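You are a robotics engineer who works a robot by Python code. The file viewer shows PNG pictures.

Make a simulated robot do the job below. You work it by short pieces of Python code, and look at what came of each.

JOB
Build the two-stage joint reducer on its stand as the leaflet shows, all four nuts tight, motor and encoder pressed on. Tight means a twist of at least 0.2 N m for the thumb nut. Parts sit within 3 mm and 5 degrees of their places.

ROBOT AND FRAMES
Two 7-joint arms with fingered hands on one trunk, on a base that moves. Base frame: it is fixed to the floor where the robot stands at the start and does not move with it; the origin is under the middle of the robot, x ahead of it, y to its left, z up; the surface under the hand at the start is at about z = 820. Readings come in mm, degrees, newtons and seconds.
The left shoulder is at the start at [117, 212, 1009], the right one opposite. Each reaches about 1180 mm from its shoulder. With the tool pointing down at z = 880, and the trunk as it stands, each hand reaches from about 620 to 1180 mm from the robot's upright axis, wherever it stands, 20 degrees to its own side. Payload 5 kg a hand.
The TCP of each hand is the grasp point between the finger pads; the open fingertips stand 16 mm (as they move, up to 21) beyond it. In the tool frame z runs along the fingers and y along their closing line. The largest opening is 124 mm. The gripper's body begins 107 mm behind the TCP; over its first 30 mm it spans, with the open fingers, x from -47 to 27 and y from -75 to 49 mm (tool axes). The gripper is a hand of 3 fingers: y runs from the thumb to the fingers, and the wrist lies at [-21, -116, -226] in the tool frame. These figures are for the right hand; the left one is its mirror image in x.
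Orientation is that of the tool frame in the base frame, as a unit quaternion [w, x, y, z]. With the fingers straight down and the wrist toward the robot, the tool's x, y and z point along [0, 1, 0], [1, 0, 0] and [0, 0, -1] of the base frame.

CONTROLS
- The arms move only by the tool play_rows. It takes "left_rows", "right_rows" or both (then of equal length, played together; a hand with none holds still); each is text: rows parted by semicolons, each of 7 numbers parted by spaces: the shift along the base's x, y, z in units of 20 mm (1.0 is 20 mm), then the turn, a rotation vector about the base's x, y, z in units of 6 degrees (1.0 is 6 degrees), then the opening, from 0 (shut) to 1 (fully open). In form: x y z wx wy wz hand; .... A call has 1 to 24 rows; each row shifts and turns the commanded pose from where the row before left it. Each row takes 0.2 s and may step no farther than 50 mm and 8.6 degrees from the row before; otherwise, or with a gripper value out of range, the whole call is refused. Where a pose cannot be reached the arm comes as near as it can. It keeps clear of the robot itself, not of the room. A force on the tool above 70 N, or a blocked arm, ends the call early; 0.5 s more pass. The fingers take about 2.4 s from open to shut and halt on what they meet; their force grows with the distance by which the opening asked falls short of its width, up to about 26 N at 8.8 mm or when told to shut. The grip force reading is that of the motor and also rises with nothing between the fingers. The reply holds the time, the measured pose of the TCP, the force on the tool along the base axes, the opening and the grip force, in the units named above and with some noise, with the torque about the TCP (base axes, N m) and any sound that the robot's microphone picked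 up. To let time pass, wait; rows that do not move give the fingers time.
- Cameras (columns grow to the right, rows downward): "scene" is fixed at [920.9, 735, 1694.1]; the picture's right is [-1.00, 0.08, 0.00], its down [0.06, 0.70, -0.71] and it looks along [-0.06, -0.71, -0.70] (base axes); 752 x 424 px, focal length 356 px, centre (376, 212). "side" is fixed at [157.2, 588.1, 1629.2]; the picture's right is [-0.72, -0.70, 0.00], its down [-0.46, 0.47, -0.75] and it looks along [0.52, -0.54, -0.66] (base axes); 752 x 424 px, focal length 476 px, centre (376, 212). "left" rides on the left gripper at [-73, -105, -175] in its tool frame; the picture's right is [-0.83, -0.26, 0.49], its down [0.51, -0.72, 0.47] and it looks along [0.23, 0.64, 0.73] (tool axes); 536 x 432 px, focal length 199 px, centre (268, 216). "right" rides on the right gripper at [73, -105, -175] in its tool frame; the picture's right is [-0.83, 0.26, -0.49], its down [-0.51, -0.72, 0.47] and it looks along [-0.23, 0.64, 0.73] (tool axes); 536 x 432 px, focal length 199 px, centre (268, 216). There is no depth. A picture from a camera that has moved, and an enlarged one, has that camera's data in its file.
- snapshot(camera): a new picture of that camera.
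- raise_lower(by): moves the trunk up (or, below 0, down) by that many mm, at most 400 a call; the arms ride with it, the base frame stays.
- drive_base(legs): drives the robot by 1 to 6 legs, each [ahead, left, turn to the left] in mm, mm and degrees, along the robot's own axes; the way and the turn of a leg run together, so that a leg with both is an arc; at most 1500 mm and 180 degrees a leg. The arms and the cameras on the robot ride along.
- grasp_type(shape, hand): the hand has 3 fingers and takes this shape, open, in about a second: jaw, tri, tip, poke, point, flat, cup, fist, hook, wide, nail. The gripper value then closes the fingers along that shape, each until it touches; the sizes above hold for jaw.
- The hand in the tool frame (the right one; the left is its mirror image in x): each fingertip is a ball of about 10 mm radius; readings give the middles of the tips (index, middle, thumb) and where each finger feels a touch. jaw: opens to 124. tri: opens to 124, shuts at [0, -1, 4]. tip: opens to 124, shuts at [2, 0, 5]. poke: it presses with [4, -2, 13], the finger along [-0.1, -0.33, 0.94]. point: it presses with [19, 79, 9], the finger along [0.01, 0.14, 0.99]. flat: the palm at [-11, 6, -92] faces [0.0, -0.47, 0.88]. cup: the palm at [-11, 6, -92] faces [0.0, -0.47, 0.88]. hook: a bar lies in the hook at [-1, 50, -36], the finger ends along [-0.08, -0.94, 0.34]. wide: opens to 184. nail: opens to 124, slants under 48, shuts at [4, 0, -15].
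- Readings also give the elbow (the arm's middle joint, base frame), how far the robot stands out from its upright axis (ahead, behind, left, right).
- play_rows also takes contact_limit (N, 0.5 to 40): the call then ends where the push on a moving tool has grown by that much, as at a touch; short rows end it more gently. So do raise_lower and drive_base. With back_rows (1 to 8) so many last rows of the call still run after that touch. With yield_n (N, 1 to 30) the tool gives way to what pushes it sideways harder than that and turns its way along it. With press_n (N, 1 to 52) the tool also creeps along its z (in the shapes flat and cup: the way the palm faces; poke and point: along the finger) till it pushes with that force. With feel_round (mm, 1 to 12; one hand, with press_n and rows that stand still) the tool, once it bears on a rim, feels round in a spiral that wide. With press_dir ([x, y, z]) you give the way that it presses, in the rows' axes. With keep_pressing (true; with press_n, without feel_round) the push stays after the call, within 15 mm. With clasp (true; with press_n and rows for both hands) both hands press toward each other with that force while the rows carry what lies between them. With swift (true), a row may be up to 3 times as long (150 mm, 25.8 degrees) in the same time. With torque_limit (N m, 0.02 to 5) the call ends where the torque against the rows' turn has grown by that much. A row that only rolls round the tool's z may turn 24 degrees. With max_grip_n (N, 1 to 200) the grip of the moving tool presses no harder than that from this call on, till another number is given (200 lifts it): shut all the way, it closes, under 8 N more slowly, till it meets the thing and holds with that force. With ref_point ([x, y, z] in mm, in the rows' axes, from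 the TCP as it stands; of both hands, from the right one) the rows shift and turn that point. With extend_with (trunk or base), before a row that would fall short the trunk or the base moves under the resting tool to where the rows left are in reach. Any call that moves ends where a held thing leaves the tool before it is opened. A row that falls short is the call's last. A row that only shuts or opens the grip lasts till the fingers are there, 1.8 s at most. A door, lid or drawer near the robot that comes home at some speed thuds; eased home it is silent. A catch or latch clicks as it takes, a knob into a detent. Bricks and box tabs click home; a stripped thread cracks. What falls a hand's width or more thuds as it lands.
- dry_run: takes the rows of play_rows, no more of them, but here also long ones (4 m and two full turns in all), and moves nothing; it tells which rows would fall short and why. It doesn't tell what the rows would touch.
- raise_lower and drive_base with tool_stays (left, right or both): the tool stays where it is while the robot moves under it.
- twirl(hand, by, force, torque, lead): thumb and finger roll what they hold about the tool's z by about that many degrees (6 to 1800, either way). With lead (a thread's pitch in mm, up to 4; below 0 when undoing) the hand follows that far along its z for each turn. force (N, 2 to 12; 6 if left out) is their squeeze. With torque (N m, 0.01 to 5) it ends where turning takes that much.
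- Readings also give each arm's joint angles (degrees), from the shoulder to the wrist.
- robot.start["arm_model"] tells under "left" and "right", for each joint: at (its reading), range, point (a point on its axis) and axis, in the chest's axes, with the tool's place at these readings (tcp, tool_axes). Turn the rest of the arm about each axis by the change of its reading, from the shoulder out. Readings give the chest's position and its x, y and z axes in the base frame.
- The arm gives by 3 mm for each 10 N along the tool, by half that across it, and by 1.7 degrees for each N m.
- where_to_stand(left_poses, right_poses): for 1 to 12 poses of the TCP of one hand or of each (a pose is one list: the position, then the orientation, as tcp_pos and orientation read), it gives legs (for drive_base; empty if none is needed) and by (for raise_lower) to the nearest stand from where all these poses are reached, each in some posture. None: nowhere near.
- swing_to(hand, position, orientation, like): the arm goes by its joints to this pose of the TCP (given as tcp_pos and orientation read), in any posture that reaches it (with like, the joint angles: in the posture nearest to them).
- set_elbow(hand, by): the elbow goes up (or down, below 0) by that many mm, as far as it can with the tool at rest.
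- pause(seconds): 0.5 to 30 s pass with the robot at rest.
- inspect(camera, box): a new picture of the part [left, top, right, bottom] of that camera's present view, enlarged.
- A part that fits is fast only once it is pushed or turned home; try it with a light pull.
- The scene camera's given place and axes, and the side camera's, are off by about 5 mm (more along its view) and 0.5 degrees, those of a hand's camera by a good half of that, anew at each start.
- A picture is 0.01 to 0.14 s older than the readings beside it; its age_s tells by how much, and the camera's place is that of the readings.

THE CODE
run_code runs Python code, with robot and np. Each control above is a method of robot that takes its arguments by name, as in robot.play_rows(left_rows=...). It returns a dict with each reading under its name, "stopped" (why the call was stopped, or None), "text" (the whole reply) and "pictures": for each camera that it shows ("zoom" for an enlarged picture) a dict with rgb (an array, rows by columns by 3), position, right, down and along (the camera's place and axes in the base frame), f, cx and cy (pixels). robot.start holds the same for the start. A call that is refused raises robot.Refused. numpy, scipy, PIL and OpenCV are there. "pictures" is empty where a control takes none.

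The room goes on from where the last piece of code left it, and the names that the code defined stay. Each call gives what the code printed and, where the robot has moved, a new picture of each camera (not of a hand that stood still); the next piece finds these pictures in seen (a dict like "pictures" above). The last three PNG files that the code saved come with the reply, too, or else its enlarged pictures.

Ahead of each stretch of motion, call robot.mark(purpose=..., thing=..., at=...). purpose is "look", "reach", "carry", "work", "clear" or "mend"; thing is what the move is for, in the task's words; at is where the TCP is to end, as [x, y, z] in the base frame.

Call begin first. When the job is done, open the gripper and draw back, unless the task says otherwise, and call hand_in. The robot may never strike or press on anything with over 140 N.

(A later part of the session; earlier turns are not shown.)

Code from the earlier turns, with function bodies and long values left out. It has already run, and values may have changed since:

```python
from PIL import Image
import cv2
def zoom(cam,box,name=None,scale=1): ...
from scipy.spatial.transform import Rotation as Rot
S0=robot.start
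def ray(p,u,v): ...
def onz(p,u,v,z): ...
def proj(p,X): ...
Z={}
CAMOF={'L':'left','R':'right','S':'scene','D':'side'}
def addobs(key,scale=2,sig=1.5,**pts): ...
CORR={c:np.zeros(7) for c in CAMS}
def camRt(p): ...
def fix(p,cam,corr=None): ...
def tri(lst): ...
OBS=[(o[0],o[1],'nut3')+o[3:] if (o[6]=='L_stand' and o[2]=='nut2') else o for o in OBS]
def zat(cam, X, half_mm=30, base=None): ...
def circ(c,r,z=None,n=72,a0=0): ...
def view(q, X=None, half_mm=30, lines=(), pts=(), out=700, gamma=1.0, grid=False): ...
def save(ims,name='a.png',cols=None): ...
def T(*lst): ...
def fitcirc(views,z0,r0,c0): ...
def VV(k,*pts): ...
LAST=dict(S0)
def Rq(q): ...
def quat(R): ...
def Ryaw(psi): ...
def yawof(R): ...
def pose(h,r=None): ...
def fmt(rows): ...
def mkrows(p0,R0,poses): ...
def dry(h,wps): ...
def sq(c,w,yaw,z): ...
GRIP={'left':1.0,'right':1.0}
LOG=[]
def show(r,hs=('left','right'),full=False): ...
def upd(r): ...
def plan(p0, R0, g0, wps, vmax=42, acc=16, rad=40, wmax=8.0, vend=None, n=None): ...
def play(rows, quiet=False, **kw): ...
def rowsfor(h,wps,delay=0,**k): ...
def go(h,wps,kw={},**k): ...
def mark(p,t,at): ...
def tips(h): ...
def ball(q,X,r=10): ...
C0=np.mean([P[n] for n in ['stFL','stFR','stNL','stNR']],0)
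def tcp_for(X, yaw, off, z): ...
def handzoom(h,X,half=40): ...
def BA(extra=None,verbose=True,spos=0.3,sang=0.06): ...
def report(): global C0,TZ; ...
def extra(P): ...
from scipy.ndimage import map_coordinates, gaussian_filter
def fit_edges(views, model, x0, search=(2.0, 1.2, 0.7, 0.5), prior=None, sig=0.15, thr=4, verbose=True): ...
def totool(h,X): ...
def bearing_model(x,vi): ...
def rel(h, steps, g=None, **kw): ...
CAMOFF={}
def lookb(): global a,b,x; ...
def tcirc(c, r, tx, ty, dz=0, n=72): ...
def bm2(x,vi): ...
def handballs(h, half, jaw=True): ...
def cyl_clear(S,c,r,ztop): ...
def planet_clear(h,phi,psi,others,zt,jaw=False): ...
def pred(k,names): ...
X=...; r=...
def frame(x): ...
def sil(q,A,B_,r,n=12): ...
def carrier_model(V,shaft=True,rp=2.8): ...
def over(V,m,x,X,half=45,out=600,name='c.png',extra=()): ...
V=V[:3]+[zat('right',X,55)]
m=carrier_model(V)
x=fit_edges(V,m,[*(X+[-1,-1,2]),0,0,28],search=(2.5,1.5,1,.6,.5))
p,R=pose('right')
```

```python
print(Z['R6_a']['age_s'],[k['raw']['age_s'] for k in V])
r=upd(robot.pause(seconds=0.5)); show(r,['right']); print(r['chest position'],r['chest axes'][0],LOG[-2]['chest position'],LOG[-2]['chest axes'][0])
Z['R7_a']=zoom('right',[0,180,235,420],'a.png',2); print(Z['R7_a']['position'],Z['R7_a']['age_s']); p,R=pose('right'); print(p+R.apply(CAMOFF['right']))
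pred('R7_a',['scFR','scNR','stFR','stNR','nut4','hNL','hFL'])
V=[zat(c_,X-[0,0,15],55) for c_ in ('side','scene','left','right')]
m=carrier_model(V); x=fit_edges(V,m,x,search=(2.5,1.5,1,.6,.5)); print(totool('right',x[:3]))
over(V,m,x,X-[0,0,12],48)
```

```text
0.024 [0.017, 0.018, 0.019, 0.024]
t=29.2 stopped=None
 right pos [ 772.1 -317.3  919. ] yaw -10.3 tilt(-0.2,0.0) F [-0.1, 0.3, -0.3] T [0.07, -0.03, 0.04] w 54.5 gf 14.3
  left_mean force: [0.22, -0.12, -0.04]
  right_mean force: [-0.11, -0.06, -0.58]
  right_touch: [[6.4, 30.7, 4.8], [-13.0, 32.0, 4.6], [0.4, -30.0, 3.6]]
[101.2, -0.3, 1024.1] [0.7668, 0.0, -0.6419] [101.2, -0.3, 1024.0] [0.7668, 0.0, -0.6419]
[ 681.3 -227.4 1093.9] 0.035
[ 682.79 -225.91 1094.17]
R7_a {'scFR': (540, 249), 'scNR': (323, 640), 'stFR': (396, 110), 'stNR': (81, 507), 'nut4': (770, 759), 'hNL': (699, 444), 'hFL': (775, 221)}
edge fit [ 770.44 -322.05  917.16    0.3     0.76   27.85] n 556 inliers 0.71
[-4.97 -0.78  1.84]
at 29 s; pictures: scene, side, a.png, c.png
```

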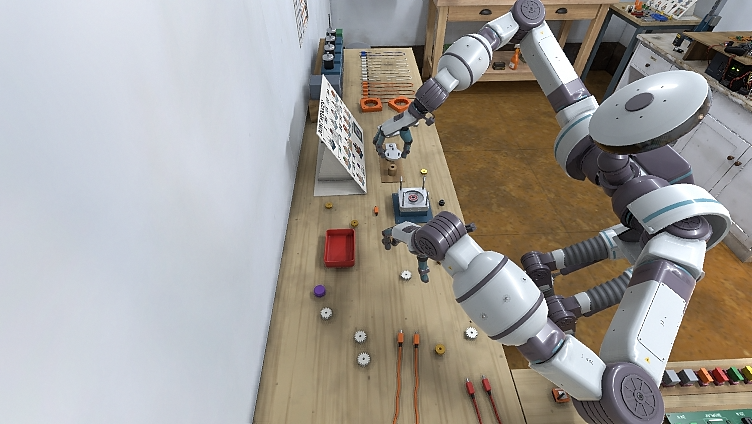

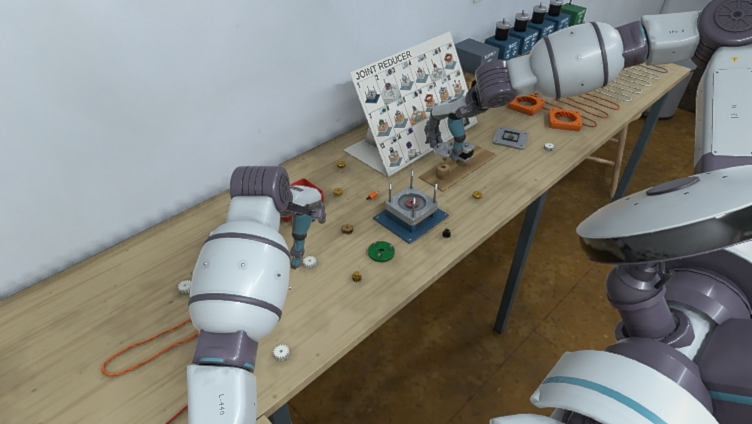

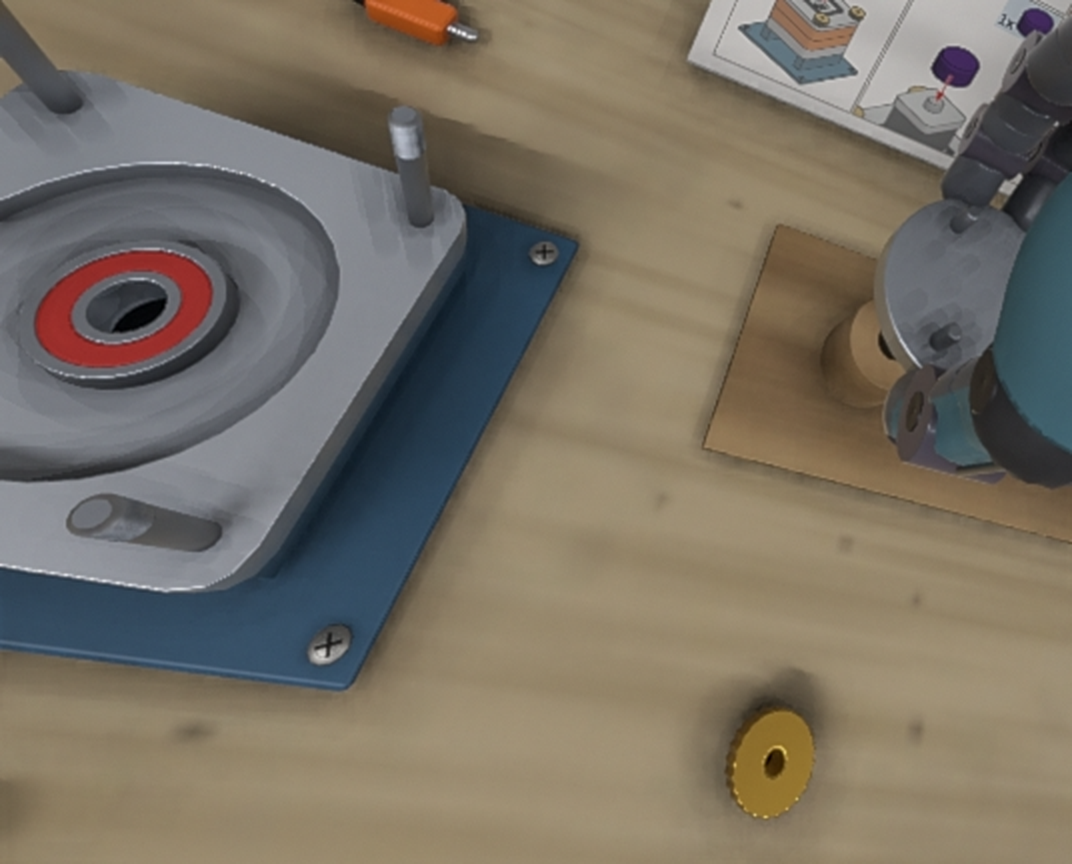

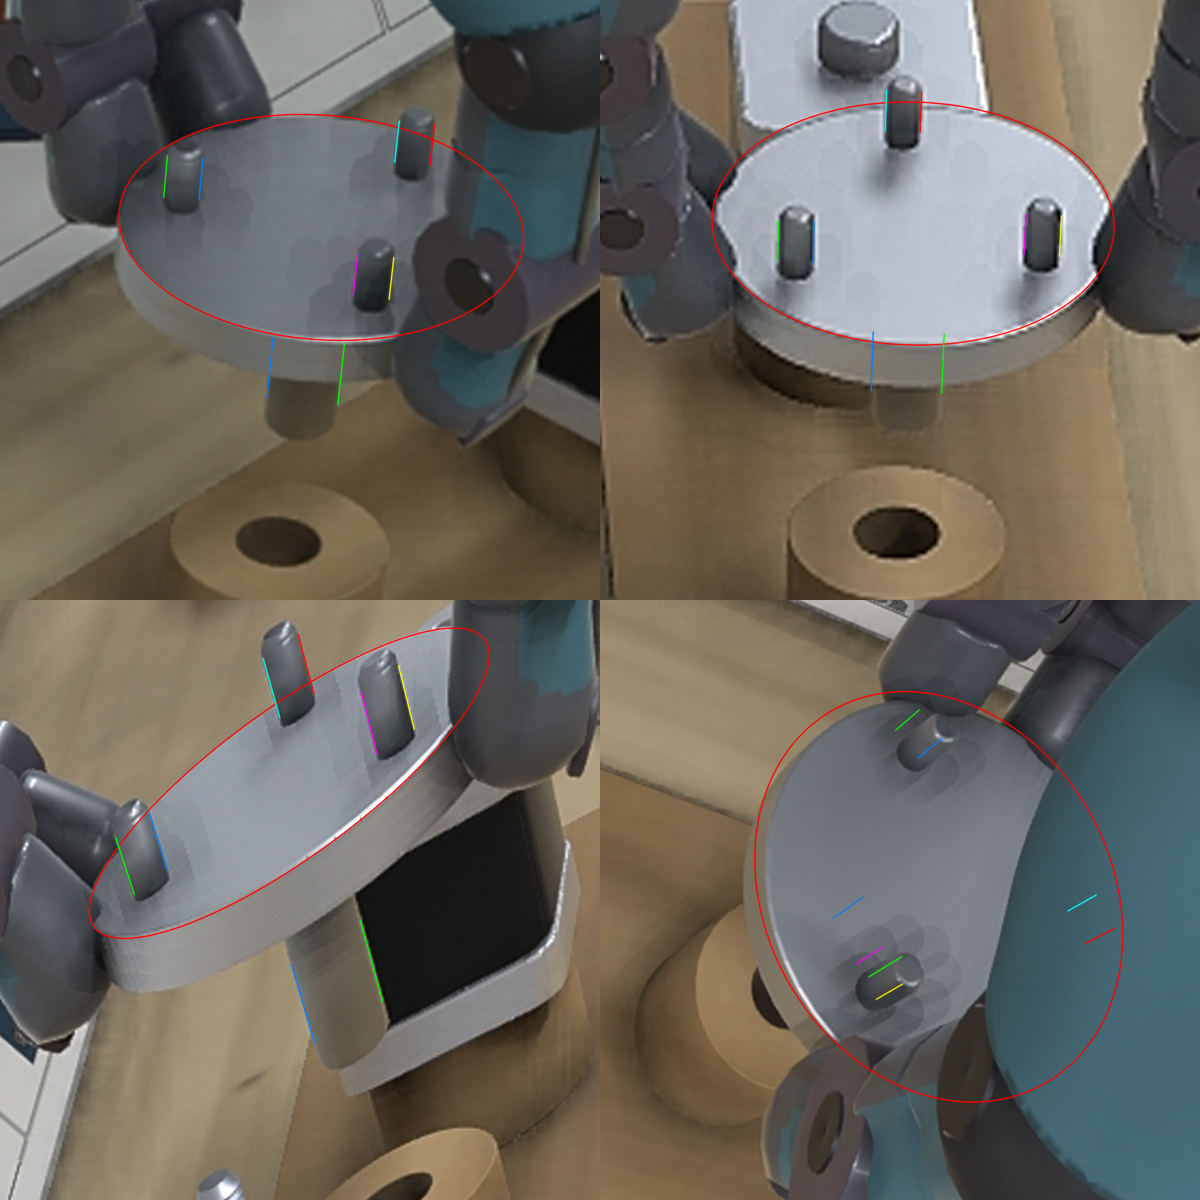

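```python
def logat(t): return S0 if t==0 else min(LOG,key=lambda L:abs(L['time_s']-t))
TOF={'L_':0,'R_':0,'L2':3.3,'L3':6.2,'L4':13.6,'L5':23.7,'R5':23.7,'R6':28.7}
for k in ['L_stand','L2_a','L3_a','L4_a','L5_a','R_stand','R5_a','R6_a']:
    h=CAMOF[k[0]]; p,R=pose(h,logat(TOF[k[:2]])); Rc,t=camRt(Z[k])
    print(k,R.inv().apply(t-p),np.degrees((R.inv()*Rot.from_matrix(Rc)).as_rotvec()))
addobs('R6_a',scFR=(543,252),scNR=(328,644),stFR=(404,115),stNR=(92,513),nut4=(774,762),hNL=(704,447),hFL=(779,225),sig=2)
P_=BA(extra,spos=1.0,sang=0.15)
```

```text
L_stand [ -72.2 -105.1 -174.4] [ -31.75  -48.91 -144.23]
L2_a [ -73.1 -105.7 -177.4] [ -31.76  -48.8  -144.21]
L3_a [ -72.48 -105.27 -175.86] [ -31.96  -48.75 -144.26]
L4_a [ -73.66 -105.2  -174.25] [ -31.9   -48.79 -144.15]
L5_a [ -75.42 -104.87 -176.2 ] [ -31.83  -48.89 -144.1 ]
R_stand [  73.9  -104.71 -174.9 ] [-31.85  48.58 144.27]
R5_a [  74.58 -106.47 -174.62] [-31.8   48.73 144.18]
R6_a [  72.27 -105.92 -174.62] [-31.97  48.84 144.18]
rms px 0.27 mm 0.19
scene [ 2.53  6.25 -7.14] [-0.38 -0.04 -0.04]
side [-0.08 -1.85  0.1 ] [-0.05  0.25 -0.08]
left [-1.1  -0.56 -1.03] [-0.16 -0.05  0.15]
right [ 0.75 -2.14 -8.33] [ 0.21 -0.07  0.22]
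  pose left [ 602.    80.  1286.6] [ 0.11 -0.11 -0.79] [ 0.01 -0.03  0.06]
  pose left [ 615.9 -201.9 1064.7] [-0.89  0.13 -0.03] [-0.01 -0.01  0.08]
  pose left [ 666.5  204.5 1075.3] [-0.09 -0.25  0.44] [-0.07 -0.03 -0.03]
  pose left [ 966.   309.9 1060.2] [ 0.51 -0.15  0.25] [ 0.03  0.05 -0.01]
  pose left [1106.5  259.5 1011.6] [ 0.04  0.24 -0.03] [-0.02 -0.   -0.04]
  pose right [ 437.4 -264.7 1334.2] [ 0.34 -0.31  0.03] [ 0.01 -0.06  0.09]
  pose right [ 678.8 -229.7 1075.6] [ 0.42  0.45 -0.12] [-0.    0.06 -0.02]
  pose right [ 681.3 -227.4 1093.8] [-0.59 -0.62 -0.46] [ 0.07 -0.03  0.02]
at 29 s; pictures: none, as the robot has not moved
```

```python
HE={'left':(np.array([-73.,-105.3,-175.3]),Rot.from_rotvec(np.radians([-31.84,-48.8,-144.2]))),'right':(np.array([73.,-105.3,-175.3]),Rot.from_rotvec(np.radians([-31.84,48.8,144.2])))}
def fromtcp(pic,h,r=None):
    p,R=pose(h,r); q=dict(pic); Rc=(R*HE[h][1]).as_matrix()
    q.update(position=p+R.apply(HE[h][0]),right=Rc[:,0],down=Rc[:,1],along=Rc[:,2],stated=(pic['position'],camRt(pic)[0])); return q
OBS_stated=list(OBS); CORR_stated={k:v.copy() for k,v in CORR.items()}
OBS=[(o[0],fromtcp(o[1],o[0],logat(TOF[o[6][:2]])))+o[2:] if o[0] in('left','right') else o for o in OBS_stated]
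P_=BA(extra,spos=1.0,sang=0.15)
print(np.mean([P_[n] for n in ['stFL','stFR','stNL','stNR']],0))
```

```text
rms px 0.28 mm 0.20
scene [ 1.31  6.12 -8.97] [-0.37 -0.06 -0.03]
side [-0.62 -2.43 -1.  ] [-0.03  0.24 -0.09]
left [-1.08 -1.78 -0.98] [-0.1  -0.08  0.14]
right [ 0.88 -2.7  -7.84] [ 0.15 -0.07  0.17]
  pose left [ 601.8   79.2 1287.5] [-0.21  0.31 -0.03] [ 0.   -0.03  0.01]
  pose left [ 615.8 -201.2 1065.7] [-0.03  0.21  0.72] [-0.02  0.02  0.09]
  pose left [ 668.4  206.1 1074.4] [ 0.16 -0.86 -0.02] [-0. -0. -0.]
  pose left [ 966.4  310.  1058.1] [-0.24 -0.42 -0.35] [ 0.03 -0.    0.01]
  pose left [1106.9  259.2 1011. ] [ 0.05  0.29 -0.39] [-0.05 -0.02 -0.05]
  pose right [ 436.8 -265.6 1334.6] [ 0.44 -0.75  0.01] [-0.05 -0.07  0.11]
  pose right [ 679.7 -231.5 1076.3] [-0.5   0.36 -0.59] [ 0.02 -0.02 -0.02]
  pose right [ 682.  -226.8 1094.5] [ 0.27 -0.21  0.03] [ 0.09  0.06 -0.02]
[ 723.49 -130.69  930.28]
at 29 s; pictures: none, as the robot has not moved
```

```python
def avgpose(pic,h,r=None):
    q=fromtcp(pic,h,r); R1,t1=camRt(pic); R2,t2=camRt(q)
    if np.linalg.norm(t1-t2)>6: return pic
    Rm=Rot.from_matrix(np.array([R1,R2])).mean().as_matrix()
    q.update(position=(t1+t2)/2,right=Rm[:,0],down=Rm[:,1],along=Rm[:,2]); return q
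OBS=[(o[0],avgpose(o[1],o[0],logat(TOF[o[6][:2]])))+o[2:] if o[0] in('left','right') else o for o in OBS_stated]
P=BA(extra,spos=0.45,sang=0.06); report()
def zoom(cam,box,name=None,scale=1):
    p=robot.inspect(camera=cam,box=[float(b) for b in box])['pictures']['zoom']
    if cam in('left','right'): p=avgpose(p,cam)
    if name:
        im=Image.fromarray(p['rgb']); im.resize((int(im.width*scale),int(im.height*scale)),Image.LANCZOS).save(name)
    return p
def zat(cam,X,half_mm=30):
    base=S0['pictures'][cam]
    if cam in('left','right'): base=fromtcp(base,cam)
    q=fix(base,cam); uv=proj(q,X)[0]; d=(np.array(X)-q['position'])@q['along']
    H,W=base['rgb'].shape[:2]
    mag=np.linalg.norm(np.array(X)-q['position'])/d
    h=min(max(half_mm*q['f']/d*mag,H/12.),H/2); w=h*W/H
    u=np.clip(uv[0],w,W-w); v=np.clip(uv[1],h,H-h)
    p=zoom(cam,[u-w,v-h,u+w,v+h]); q=fix(p,cam); q['raw']=p
    return q
ZH=C0[2]-58.3; ZF=ZH-8
SY=np.degrees(np.arctan2(*((P['stFL']+P['stFR']-P['stNL']-P['stNR'])[1::-1])))
STUD={n:C0[:2]+Rot.from_euler('z',SY,degrees=True).apply([sx*39,sy*39,0])[:2] for n,(sx,sy) in dict(FL=(1,1),FR=(1,-1),NL=(-1,1),NR=(-1,-1)).items()}
print(SY,STUD)
V=[zat(c_,X-[0,0,15],55) for c_ in ('side','scene','left')]
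m=carrier_model(V); x=fit_edges(V,m,x,search=(1.5,1,.6,.5)); inh=totool('right',x[:3]); print(inh)
p,R=pose('right')
t=tcp_for(C0,2,inh[:2],ZH+38+10+inh[2]); print(t)
r=go('right',[([p[0],p[1]+5,985],None),([t[0],t[1],992],2),(t,2)],rad=22,vend=5,vmax=38)
```

```text
rms px 0.29 mm 0.20
scene [ 2.15  6.56 -8.68] [-0.36 -0.08 -0.06]
side [-0.14 -2.   -1.02] [-0.03  0.22 -0.11]
left [-1.42 -1.27 -0.96] [-0.15 -0.08  0.14]
right [ 1.14 -2.67 -8.2 ] [ 0.22 -0.12  0.24]
  pose left [ 601.9   79.6 1287. ] [-0.07  0.05 -0.32] [-0.   -0.    0.01]
  pose left [ 615.9 -201.6 1065.2] [-0.22  0.07  0.23] [ 0.   -0.01  0.03]
  pose left [ 667.4  205.3 1074.8] [ 0.06 -0.16  0.06] [-0.01 -0.   -0.01]
  pose left [ 966.2  310.  1059.2] [ 0.06 -0.12  0.02] [ 0.01  0.01 -0.  ]
  pose left [1106.7  259.4 1011.3] [ 0.09  0.09 -0.02] [-0.01  0.   -0.02]
  pose right [ 437.1 -265.2 1334.4] [ 0.14 -0.17  0.02] [-0.01 -0.01  0.03]
  pose right [ 679.2 -230.6 1075.9] [ 0.01  0.43 -0.14] [-0.01  0.   -0.02]
  pose right [ 681.7 -227.1 1094.1] [-0.09 -0.35  0.01] [0.04 0.   0.  ]
C0 [ 723.09 -130.3   930.16] TZ 820.0883237096197 pitch 77.98615227283206 77.91211112795663
-1.9508049658442042 {'FL': array([763.4 , -92.65]), 'FR': array([ 760.74, -170.61]), 'NL': array([685.44, -90.  ]), 'NR': array([ 682.79, -167.95])}
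edge fit [ 771.07 -322.39  916.97   -0.05    0.76   27.86] n 519 inliers 0.68
[-5.19 -0.09  2.03]
[ 723.   -125.11  921.9 ]
t=31.9 stopped=None
 right pos [ 723.3 -124.4  920.9] yaw 1.9 tilt(0.1,0.1) F [0.2, 0.2, -0.9] T [0.01, 0.04, -0.01] w 54.4 gf 14.4
  right_touch: [[6.7, 29.7, 4.7], [-13.1, 31.5, 5.2], [0.5, -31.2, 4.4]]
  right joints allow a turn about the tool's z of: [60.0, -160.0]
at 32 s; pictures: scene, right, side, 138_zoom.png, 139_zoom.png, 140_zoom.png
```

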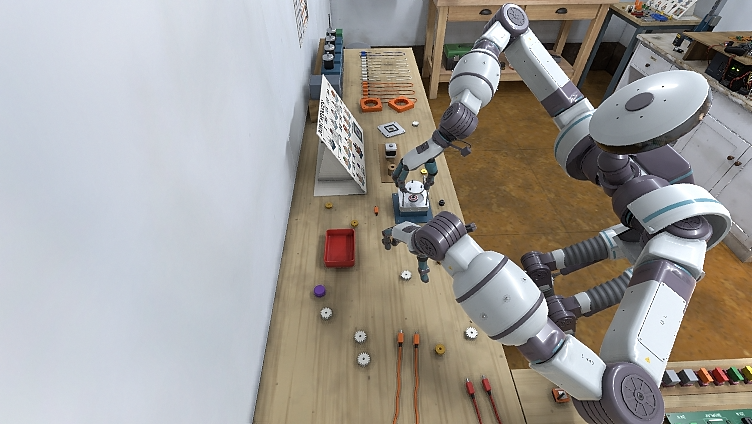

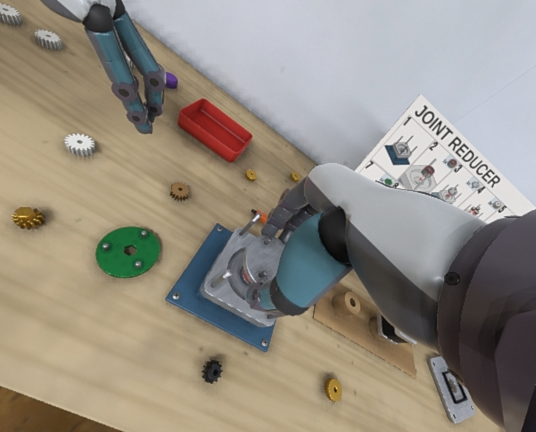

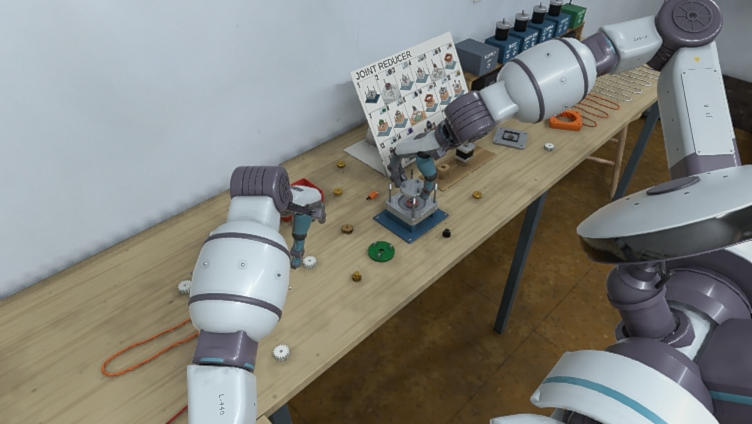

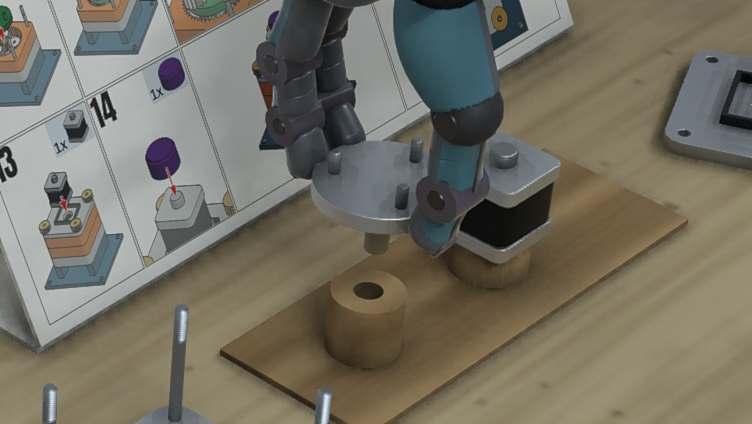

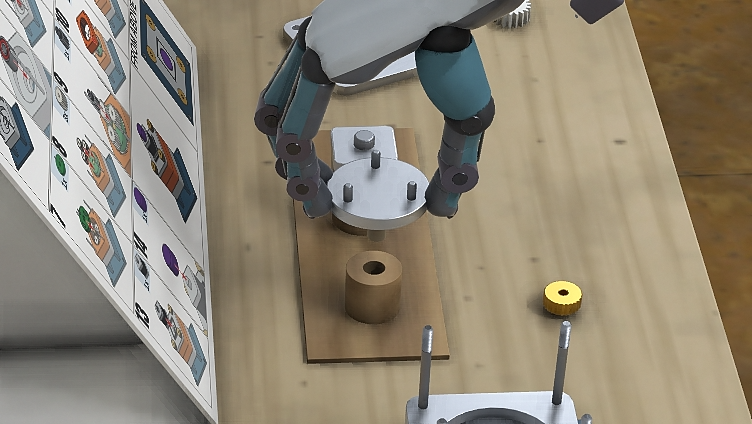

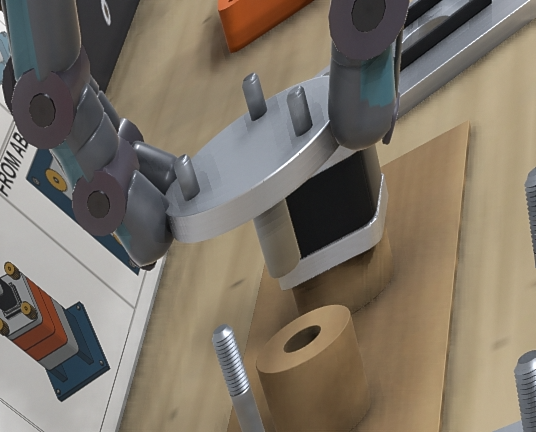

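```python
def stud_lines(q,z0=None,z1=912):
    L=[]
    for s in STUD.values(): L+=sil(q,np.array([*s,z0 or ZH+3]),np.array([*s,z1]),2.85,n=16)
    return L
def register(q,lines=None,z0=None,z1=912,verbose=True):
    # shift a hand camera so that the studs fit
    if q['cam'] in('scene','side'): return q
    base=lines if lines is not None else stud_lines(q,z0,z1)
    d=fit_edges([q],lambda x,vi:[(l-x,w) for l,w in base],[0,0,0],search=(1.8,1.0,.6,.5),prior=[.15,.15,.15],verbose=False)
    if verbose: print('reg',q['cam'],d)
    k=dict(q); k['position']=q['position']+d; return k
p,R=pose('right'); X=p+R.apply(inh)
V=[zat(c_,X-[0,0,22],62) for c_ in ('side','scene','left')]
V=[register(k) for k in V]
m=carrier_model(V); x=fit_edges(V,m,[*X,0,0.7,40],search=(1.5,1,.6,.5)); print(totool('right',x[:3]))
xb=fit_edges(V,bm2,[*C0[:2],ZH,0,0],prior=[2,2,2,.3,.3])
tip=x[:3]+frame(x).apply([0,0,-38]); print('tip',tip,'bearing',xb[:3])
over(V,lambda x,i:m(x,i)+bm2(xb,i)+stud_lines(V[i]),x,X-[0,0,22],55)
```

```text
reg left [-0.15 -0.84 -0.  ]
edge fit [ 722.04 -129.79  920.02   -0.3    -0.7    40.84] n 535 inliers 0.73
[-5.34 -1.45  0.87]
edge fit [ 722.92 -129.89  871.37    0.12    0.13] n 396 inliers 0.88
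tip [ 722.23 -129.32  882.02] bearing [ 722.92 -129.89  871.37]
at 32 s; pictures: c.png
```

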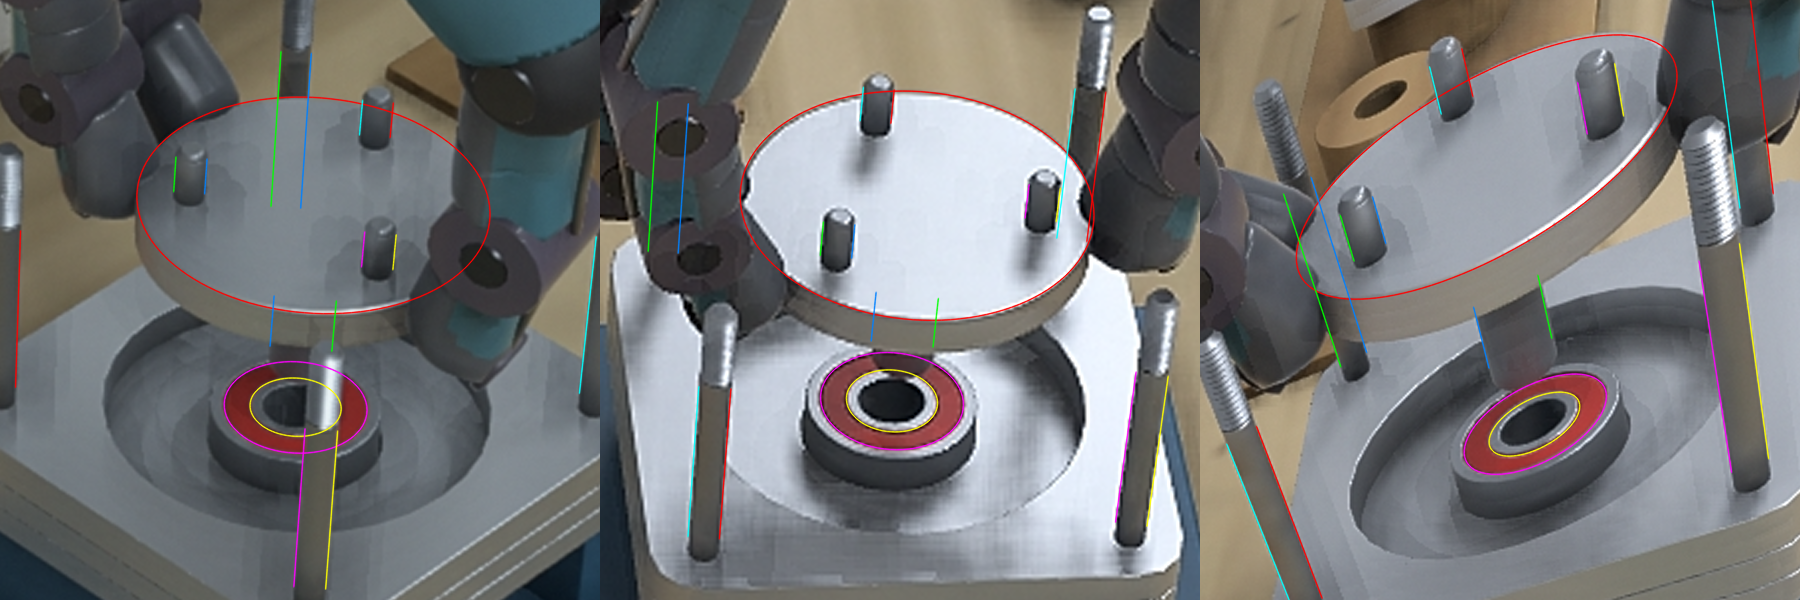

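```python
d=xb[:2]-tip[:2]
r=rel('right',[(d[0]/2,d[1]/2,-3)]*2+[(0,0,-2)]*5+[(0,0,-3.5)]*4+[(0,0,-1.5)],contact_limit=6)
p,R=pose('right'); X=p+R.apply([-5.3,-1,1])
V=[register(zat(c_,X-[0,0,5],62)) for c_ in ('side','scene','left')]
m=carrier_model(V,False); x=fit_edges(V,m,[*X,0,0,40.5],search=(1.5,1,.6,.5)); print(totool('right',x[:3]))
over(V,m,x,X-[0,0,5],55)
```

```text
t=34.5 stopped=None
 right pos [ 722.8 -124.9  891.5] yaw 1.9 tilt(0.2,0.0) F [0.0, -1.1, -0.5] T [0.0, 0.01, 0.01] w 54.3 gf 13.7
  right_touch: [[5.8, 28.8, 4.9], [-13.7, 31.4, 5.4], [1.0, -30.9, 4.2]]
  right joints allow a turn about the tool's z of: [70.0, -160.0]
reg left [-0.05 -1.01 -0.  ]
edge fit [ 722.8  -129.51  889.4    -0.29    0.45   40.67] n 495 inliers 0.78
[-4.61 -0.16  2.1 ]
at 35 s; pictures: scene, right, side, c.png
```

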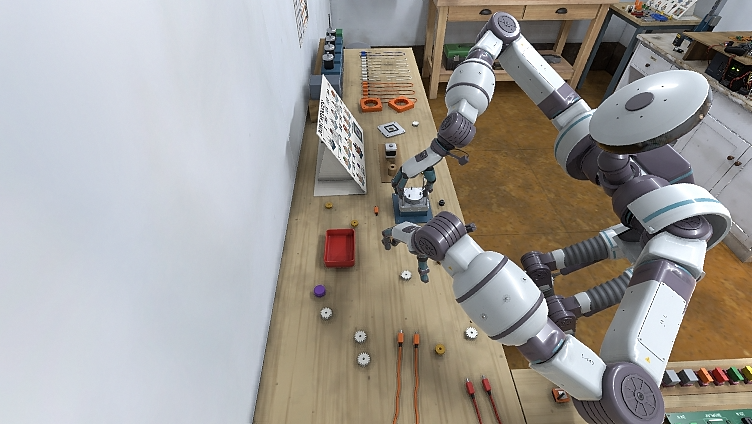

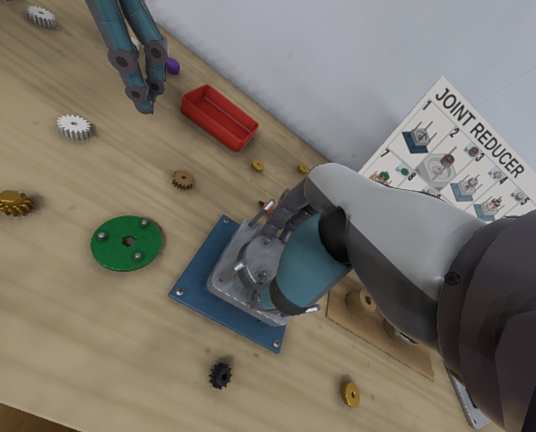

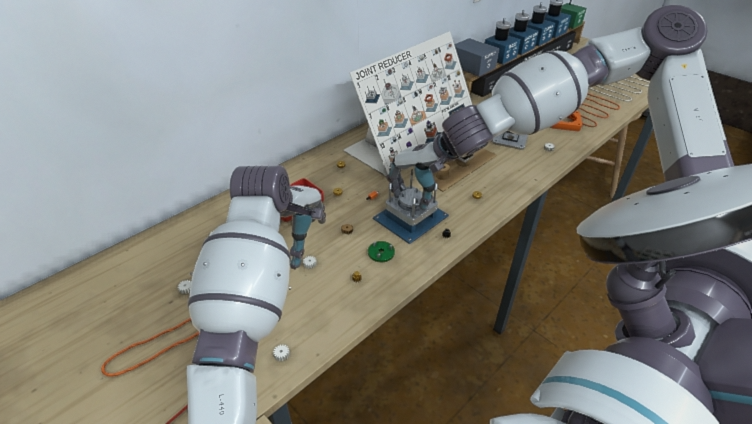

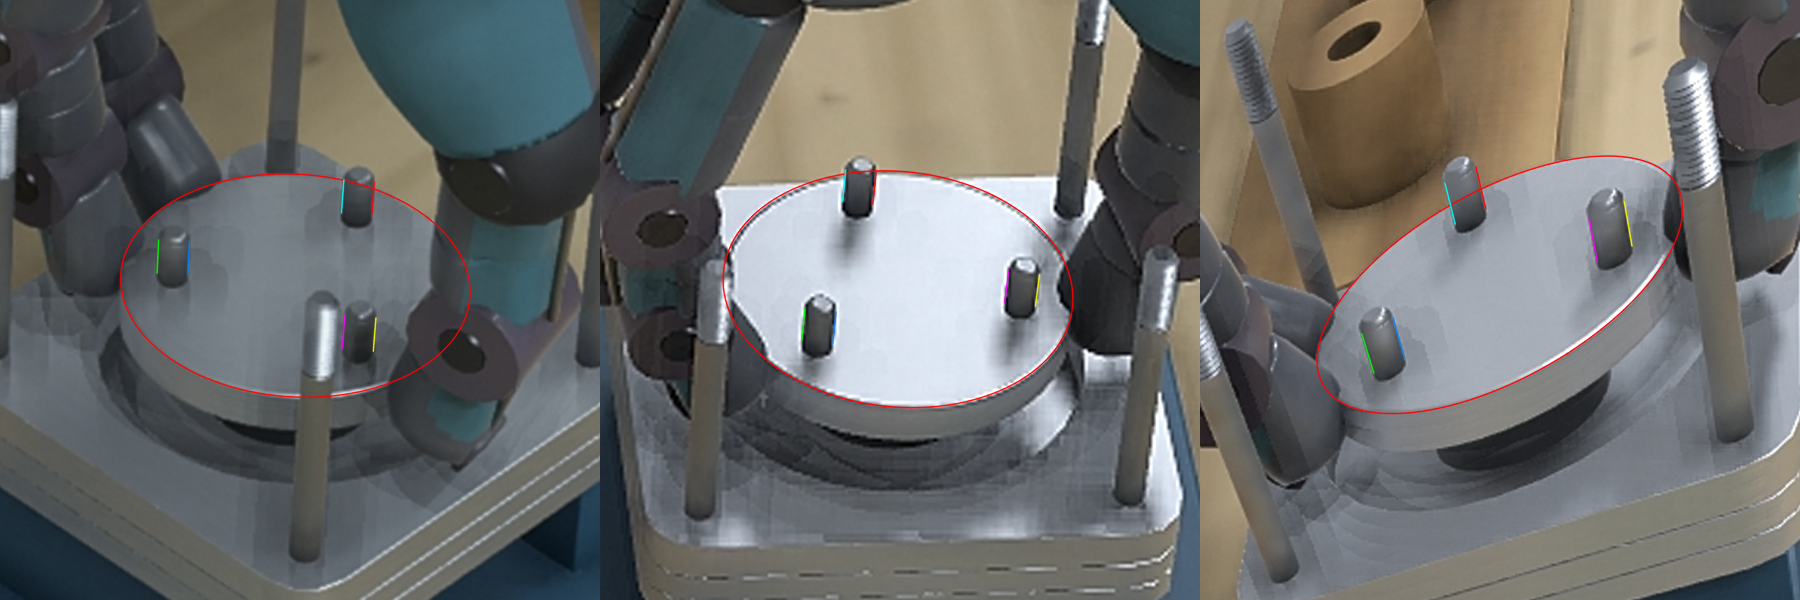

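```python
r=rel('right',[(0,0,-1.5),(0,0,-1.0),(0,0,0,0,0.56)],contact_limit=6)
mark('clear','output carrier',[740,-430,1000])
p,R=pose('right')
r=go('right',[([p[0],p[1],900],None,0.58),([p[0],p[1]-3,975],None,0.6),([740,-430,1000],31,0.92)],rad=30)
mark('reach','planet gear',[*P['pE'][:2],836])
r=upd(robot.grasp_type(shape='tip',hand='left')); GRIP['left']=1.0; show(r,['left']); print(r['left_fingertips'])
X=np.array([*C0[:2],880.])
V=[register(zat(c_,X,62)) for c_ in ('side','scene','left','right')]
m=carrier_model(V,False); xc=fit_edges(V,m,[*X,0,0,40.5],search=(2,1.5,1,.6,.5))
over(V,m,xc,X,55)
```

```text
t=36.2 stopped=None
 right pos [ 723.4 -125.2  889.8] yaw 1.9 tilt(0.1,0.1) F [0.3, -0.8, 0.1] T [-0.01, -0.02, -0.01] w 67.9 gf 0.1
  right joints allow a turn about the tool's z of: [70.0, -160.0]
t=39.1 stopped=None
 right pos [ 741.7 -428.6  999.6] yaw 31.1 tilt(0.3,0.1) F [0.1, -0.3, -0.5] T [0.02, 0.01, 0.0] w 113.9 gf 0.1
  right joints allow a turn about the tool's z of: [180.0, -150.0]
t=40.0 stopped=None
 left pos [784.6 152.7 899. ] yaw -59.5 tilt(0.1,0.0) F [-0.9, 0.4, 0.9] T [-0.02, -0.01, 0.01] w 116.8 gf 0.0
[[-0.6, 69.7, 3.0], [13.1, -4.0, -51.2], [-0.3, -72.9, 2.5]]
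reg left [-0.17 -0.57 -0.  ]
reg right [-1.18  0.38 -0.  ]
edge fit [ 723.07 -129.72  879.35   -0.68   -0.15   39.78] n 708 inliers 0.82
at 41 s; pictures: scene, right, left, side, c.png
```

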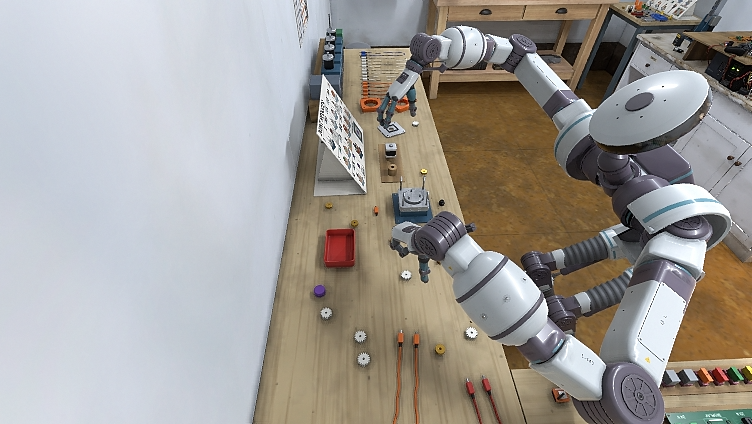

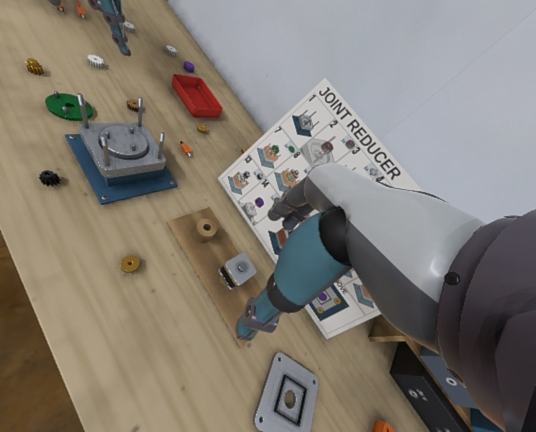

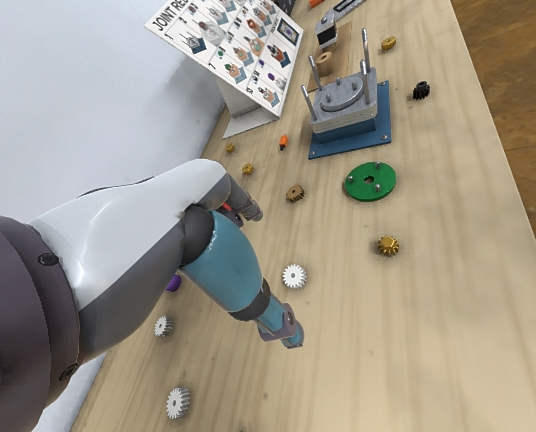

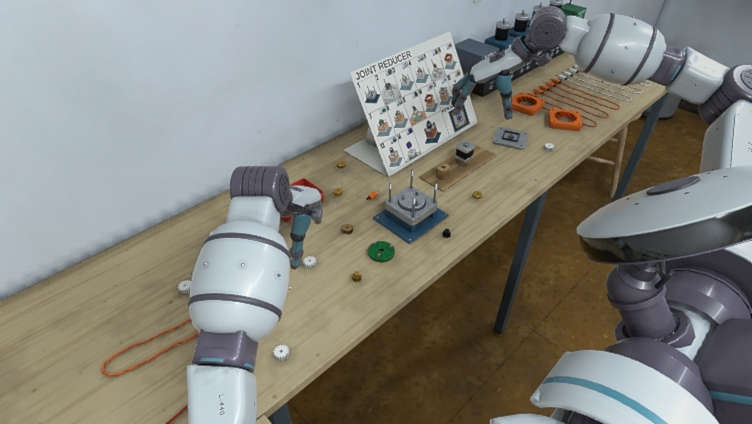

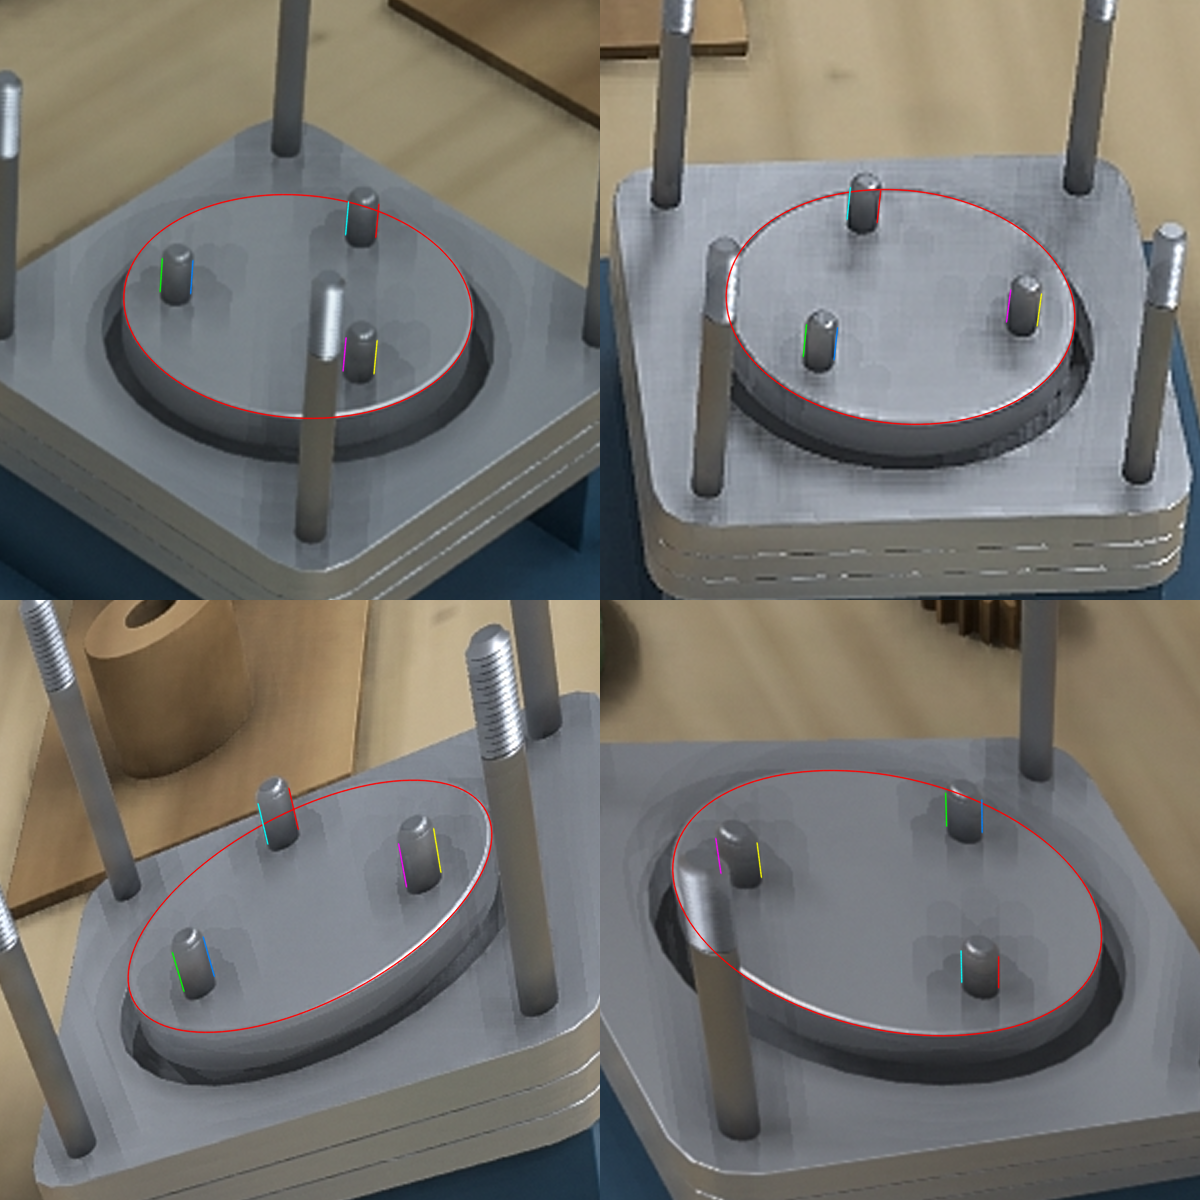

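```python
def sample(q,X):
    sh=X.shape[:-1]; uv=proj(q,X.reshape(-1,3))-0.5
    return np.stack([map_coordinates(q['rgb'][...,c].astype(float),[uv[:,1],uv[:,0]],order=3,mode='nearest') for c in range(3)],-1).reshape(*sh,3)
def ortho(q,c,half,out=600,lines=(),gain=1):
    # top view: picture right = +x, picture up = +y
    g=(np.arange(out)+.5)/out*2*half-half
    X=np.stack(np.broadcast_arrays(c[0]+g[None,:],c[1]-g[:,None],c[2]),-1)
    im=np.clip(sample(q,X)*gain,0,255).astype(np.uint8).copy()
    cols=[(255,0,0),(0,255,0),(0,128,255),(255,0,255),(255,255,0),(0,255,255)]
    for i,L in enumerate(lines):
        w=np.stack([(L[:,0]-c[0]+half),(c[1]-L[:,1]+half)],1)*out/(2*half)-.5
        cv2.polylines(im,[np.round(w*16).astype(np.int32)],False,cols[i%6],1,cv2.LINE_AA,4)
    return im
def phase(q,c,N,radii,f=lambda v:v.mean(-1)):
    a=np.linspace(0,2*np.pi,N*24,endpoint=False)
    X=np.stack([np.stack([c[0]+r*np.cos(a),c[1]+r*np.sin(a),np.full_like(a,c[2])],1) for r in radii])
    v=f(sample(q,X)); z=((v-v.mean())*np.exp(1j*N*a)).mean()
    return (np.degrees(np.angle(z))/N)%(360/N),abs(z)
R1=np.mean([P[n] for n in('r1pm','r1mm','r1mp','r1pp')],0); R2=np.mean([P[n] for n in('r2Xp','r2Ym','r2Xm','r2Yp')],0); LID=np.mean([P[n] for n in('lidXp','lidYm','lidXm','lidYp')],0)
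def sqyaw(names,c): return np.degrees(np.angle(sum(np.exp(4j*(np.arctan2(*(P[n]-c)[1::-1])-np.pi/4)) for n in names)))/4
Y1=sqyaw(('r1pm','r1mm','r1mp','r1pp'),R1); Y2=sqyaw(('r2Xp','r2Ym','r2Xm','r2Yp'),R2); YL=sqyaw(('lidXp','lidYm','lidXm','lidYp'),LID)
print(R1,Y1,R2,Y2,LID,YL)
def rays(c,N,ph,r0,r1): return [np.array([c+r*np.array([np.cos(t),np.sin(t),0]) for r in(r0,r1)]) for t in np.radians(ph+np.arange(N)*360/N)]
ims=[]
for c_,Y in((R1,Y1),(R2,Y2)):
    for cam in('side',):
        q=zat(cam,c_,55); ph=phase(q,c_,48,[35,35.5,36,36.5]); print(cam,ph,'tooth rel. to edges',(ph[0]-Y)%7.5)
        ims.append(ortho(q,c_,52,800,rays(c_,48,ph[0],38,41)+[circ(c_,34.5),circ(c_,38)]))
save(ims,'a.png')
q=zat('left',P['pE'],22); ph=phase(q,P['pE'],18,[12.5,13,13.5,14]); print(ph)
ims=[ortho(q,P['pE'],18,600,rays(P['pE'],18,ph[0],15,17)+[circ(P['pE'],15),circ(P['pE'],11.6)])]
q=zat('left',P['sun'],22)
ims.append(ortho(q,P['sun']-[0,0,9],18,600,[circ(P['sun'],10.5)])); ims.append(ortho(q,P['sun'],18,600,[circ(P['sun'],6)]))
save(ims,'b.png')
```

```text
[ 817.55 -847.89  840.98] 4.598900210445885 [ 670.08 -843.93  840.76] 31.159807955518733 [ 741.85 -630.65  827.66] 22.46610909130377
side (np.float64(4.389522736046025), np.float64(11.786582527455778)) tooth rel. to edges 7.29062252560014
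side (np.float64(1.2155916304951937), np.float64(11.2009940233428)) tooth rel. to edges 0.05578367497646042
(np.float64(10.375076031461722), np.float64(12.198545194151123))
at 45 s; pictures: a.png, b.png
```

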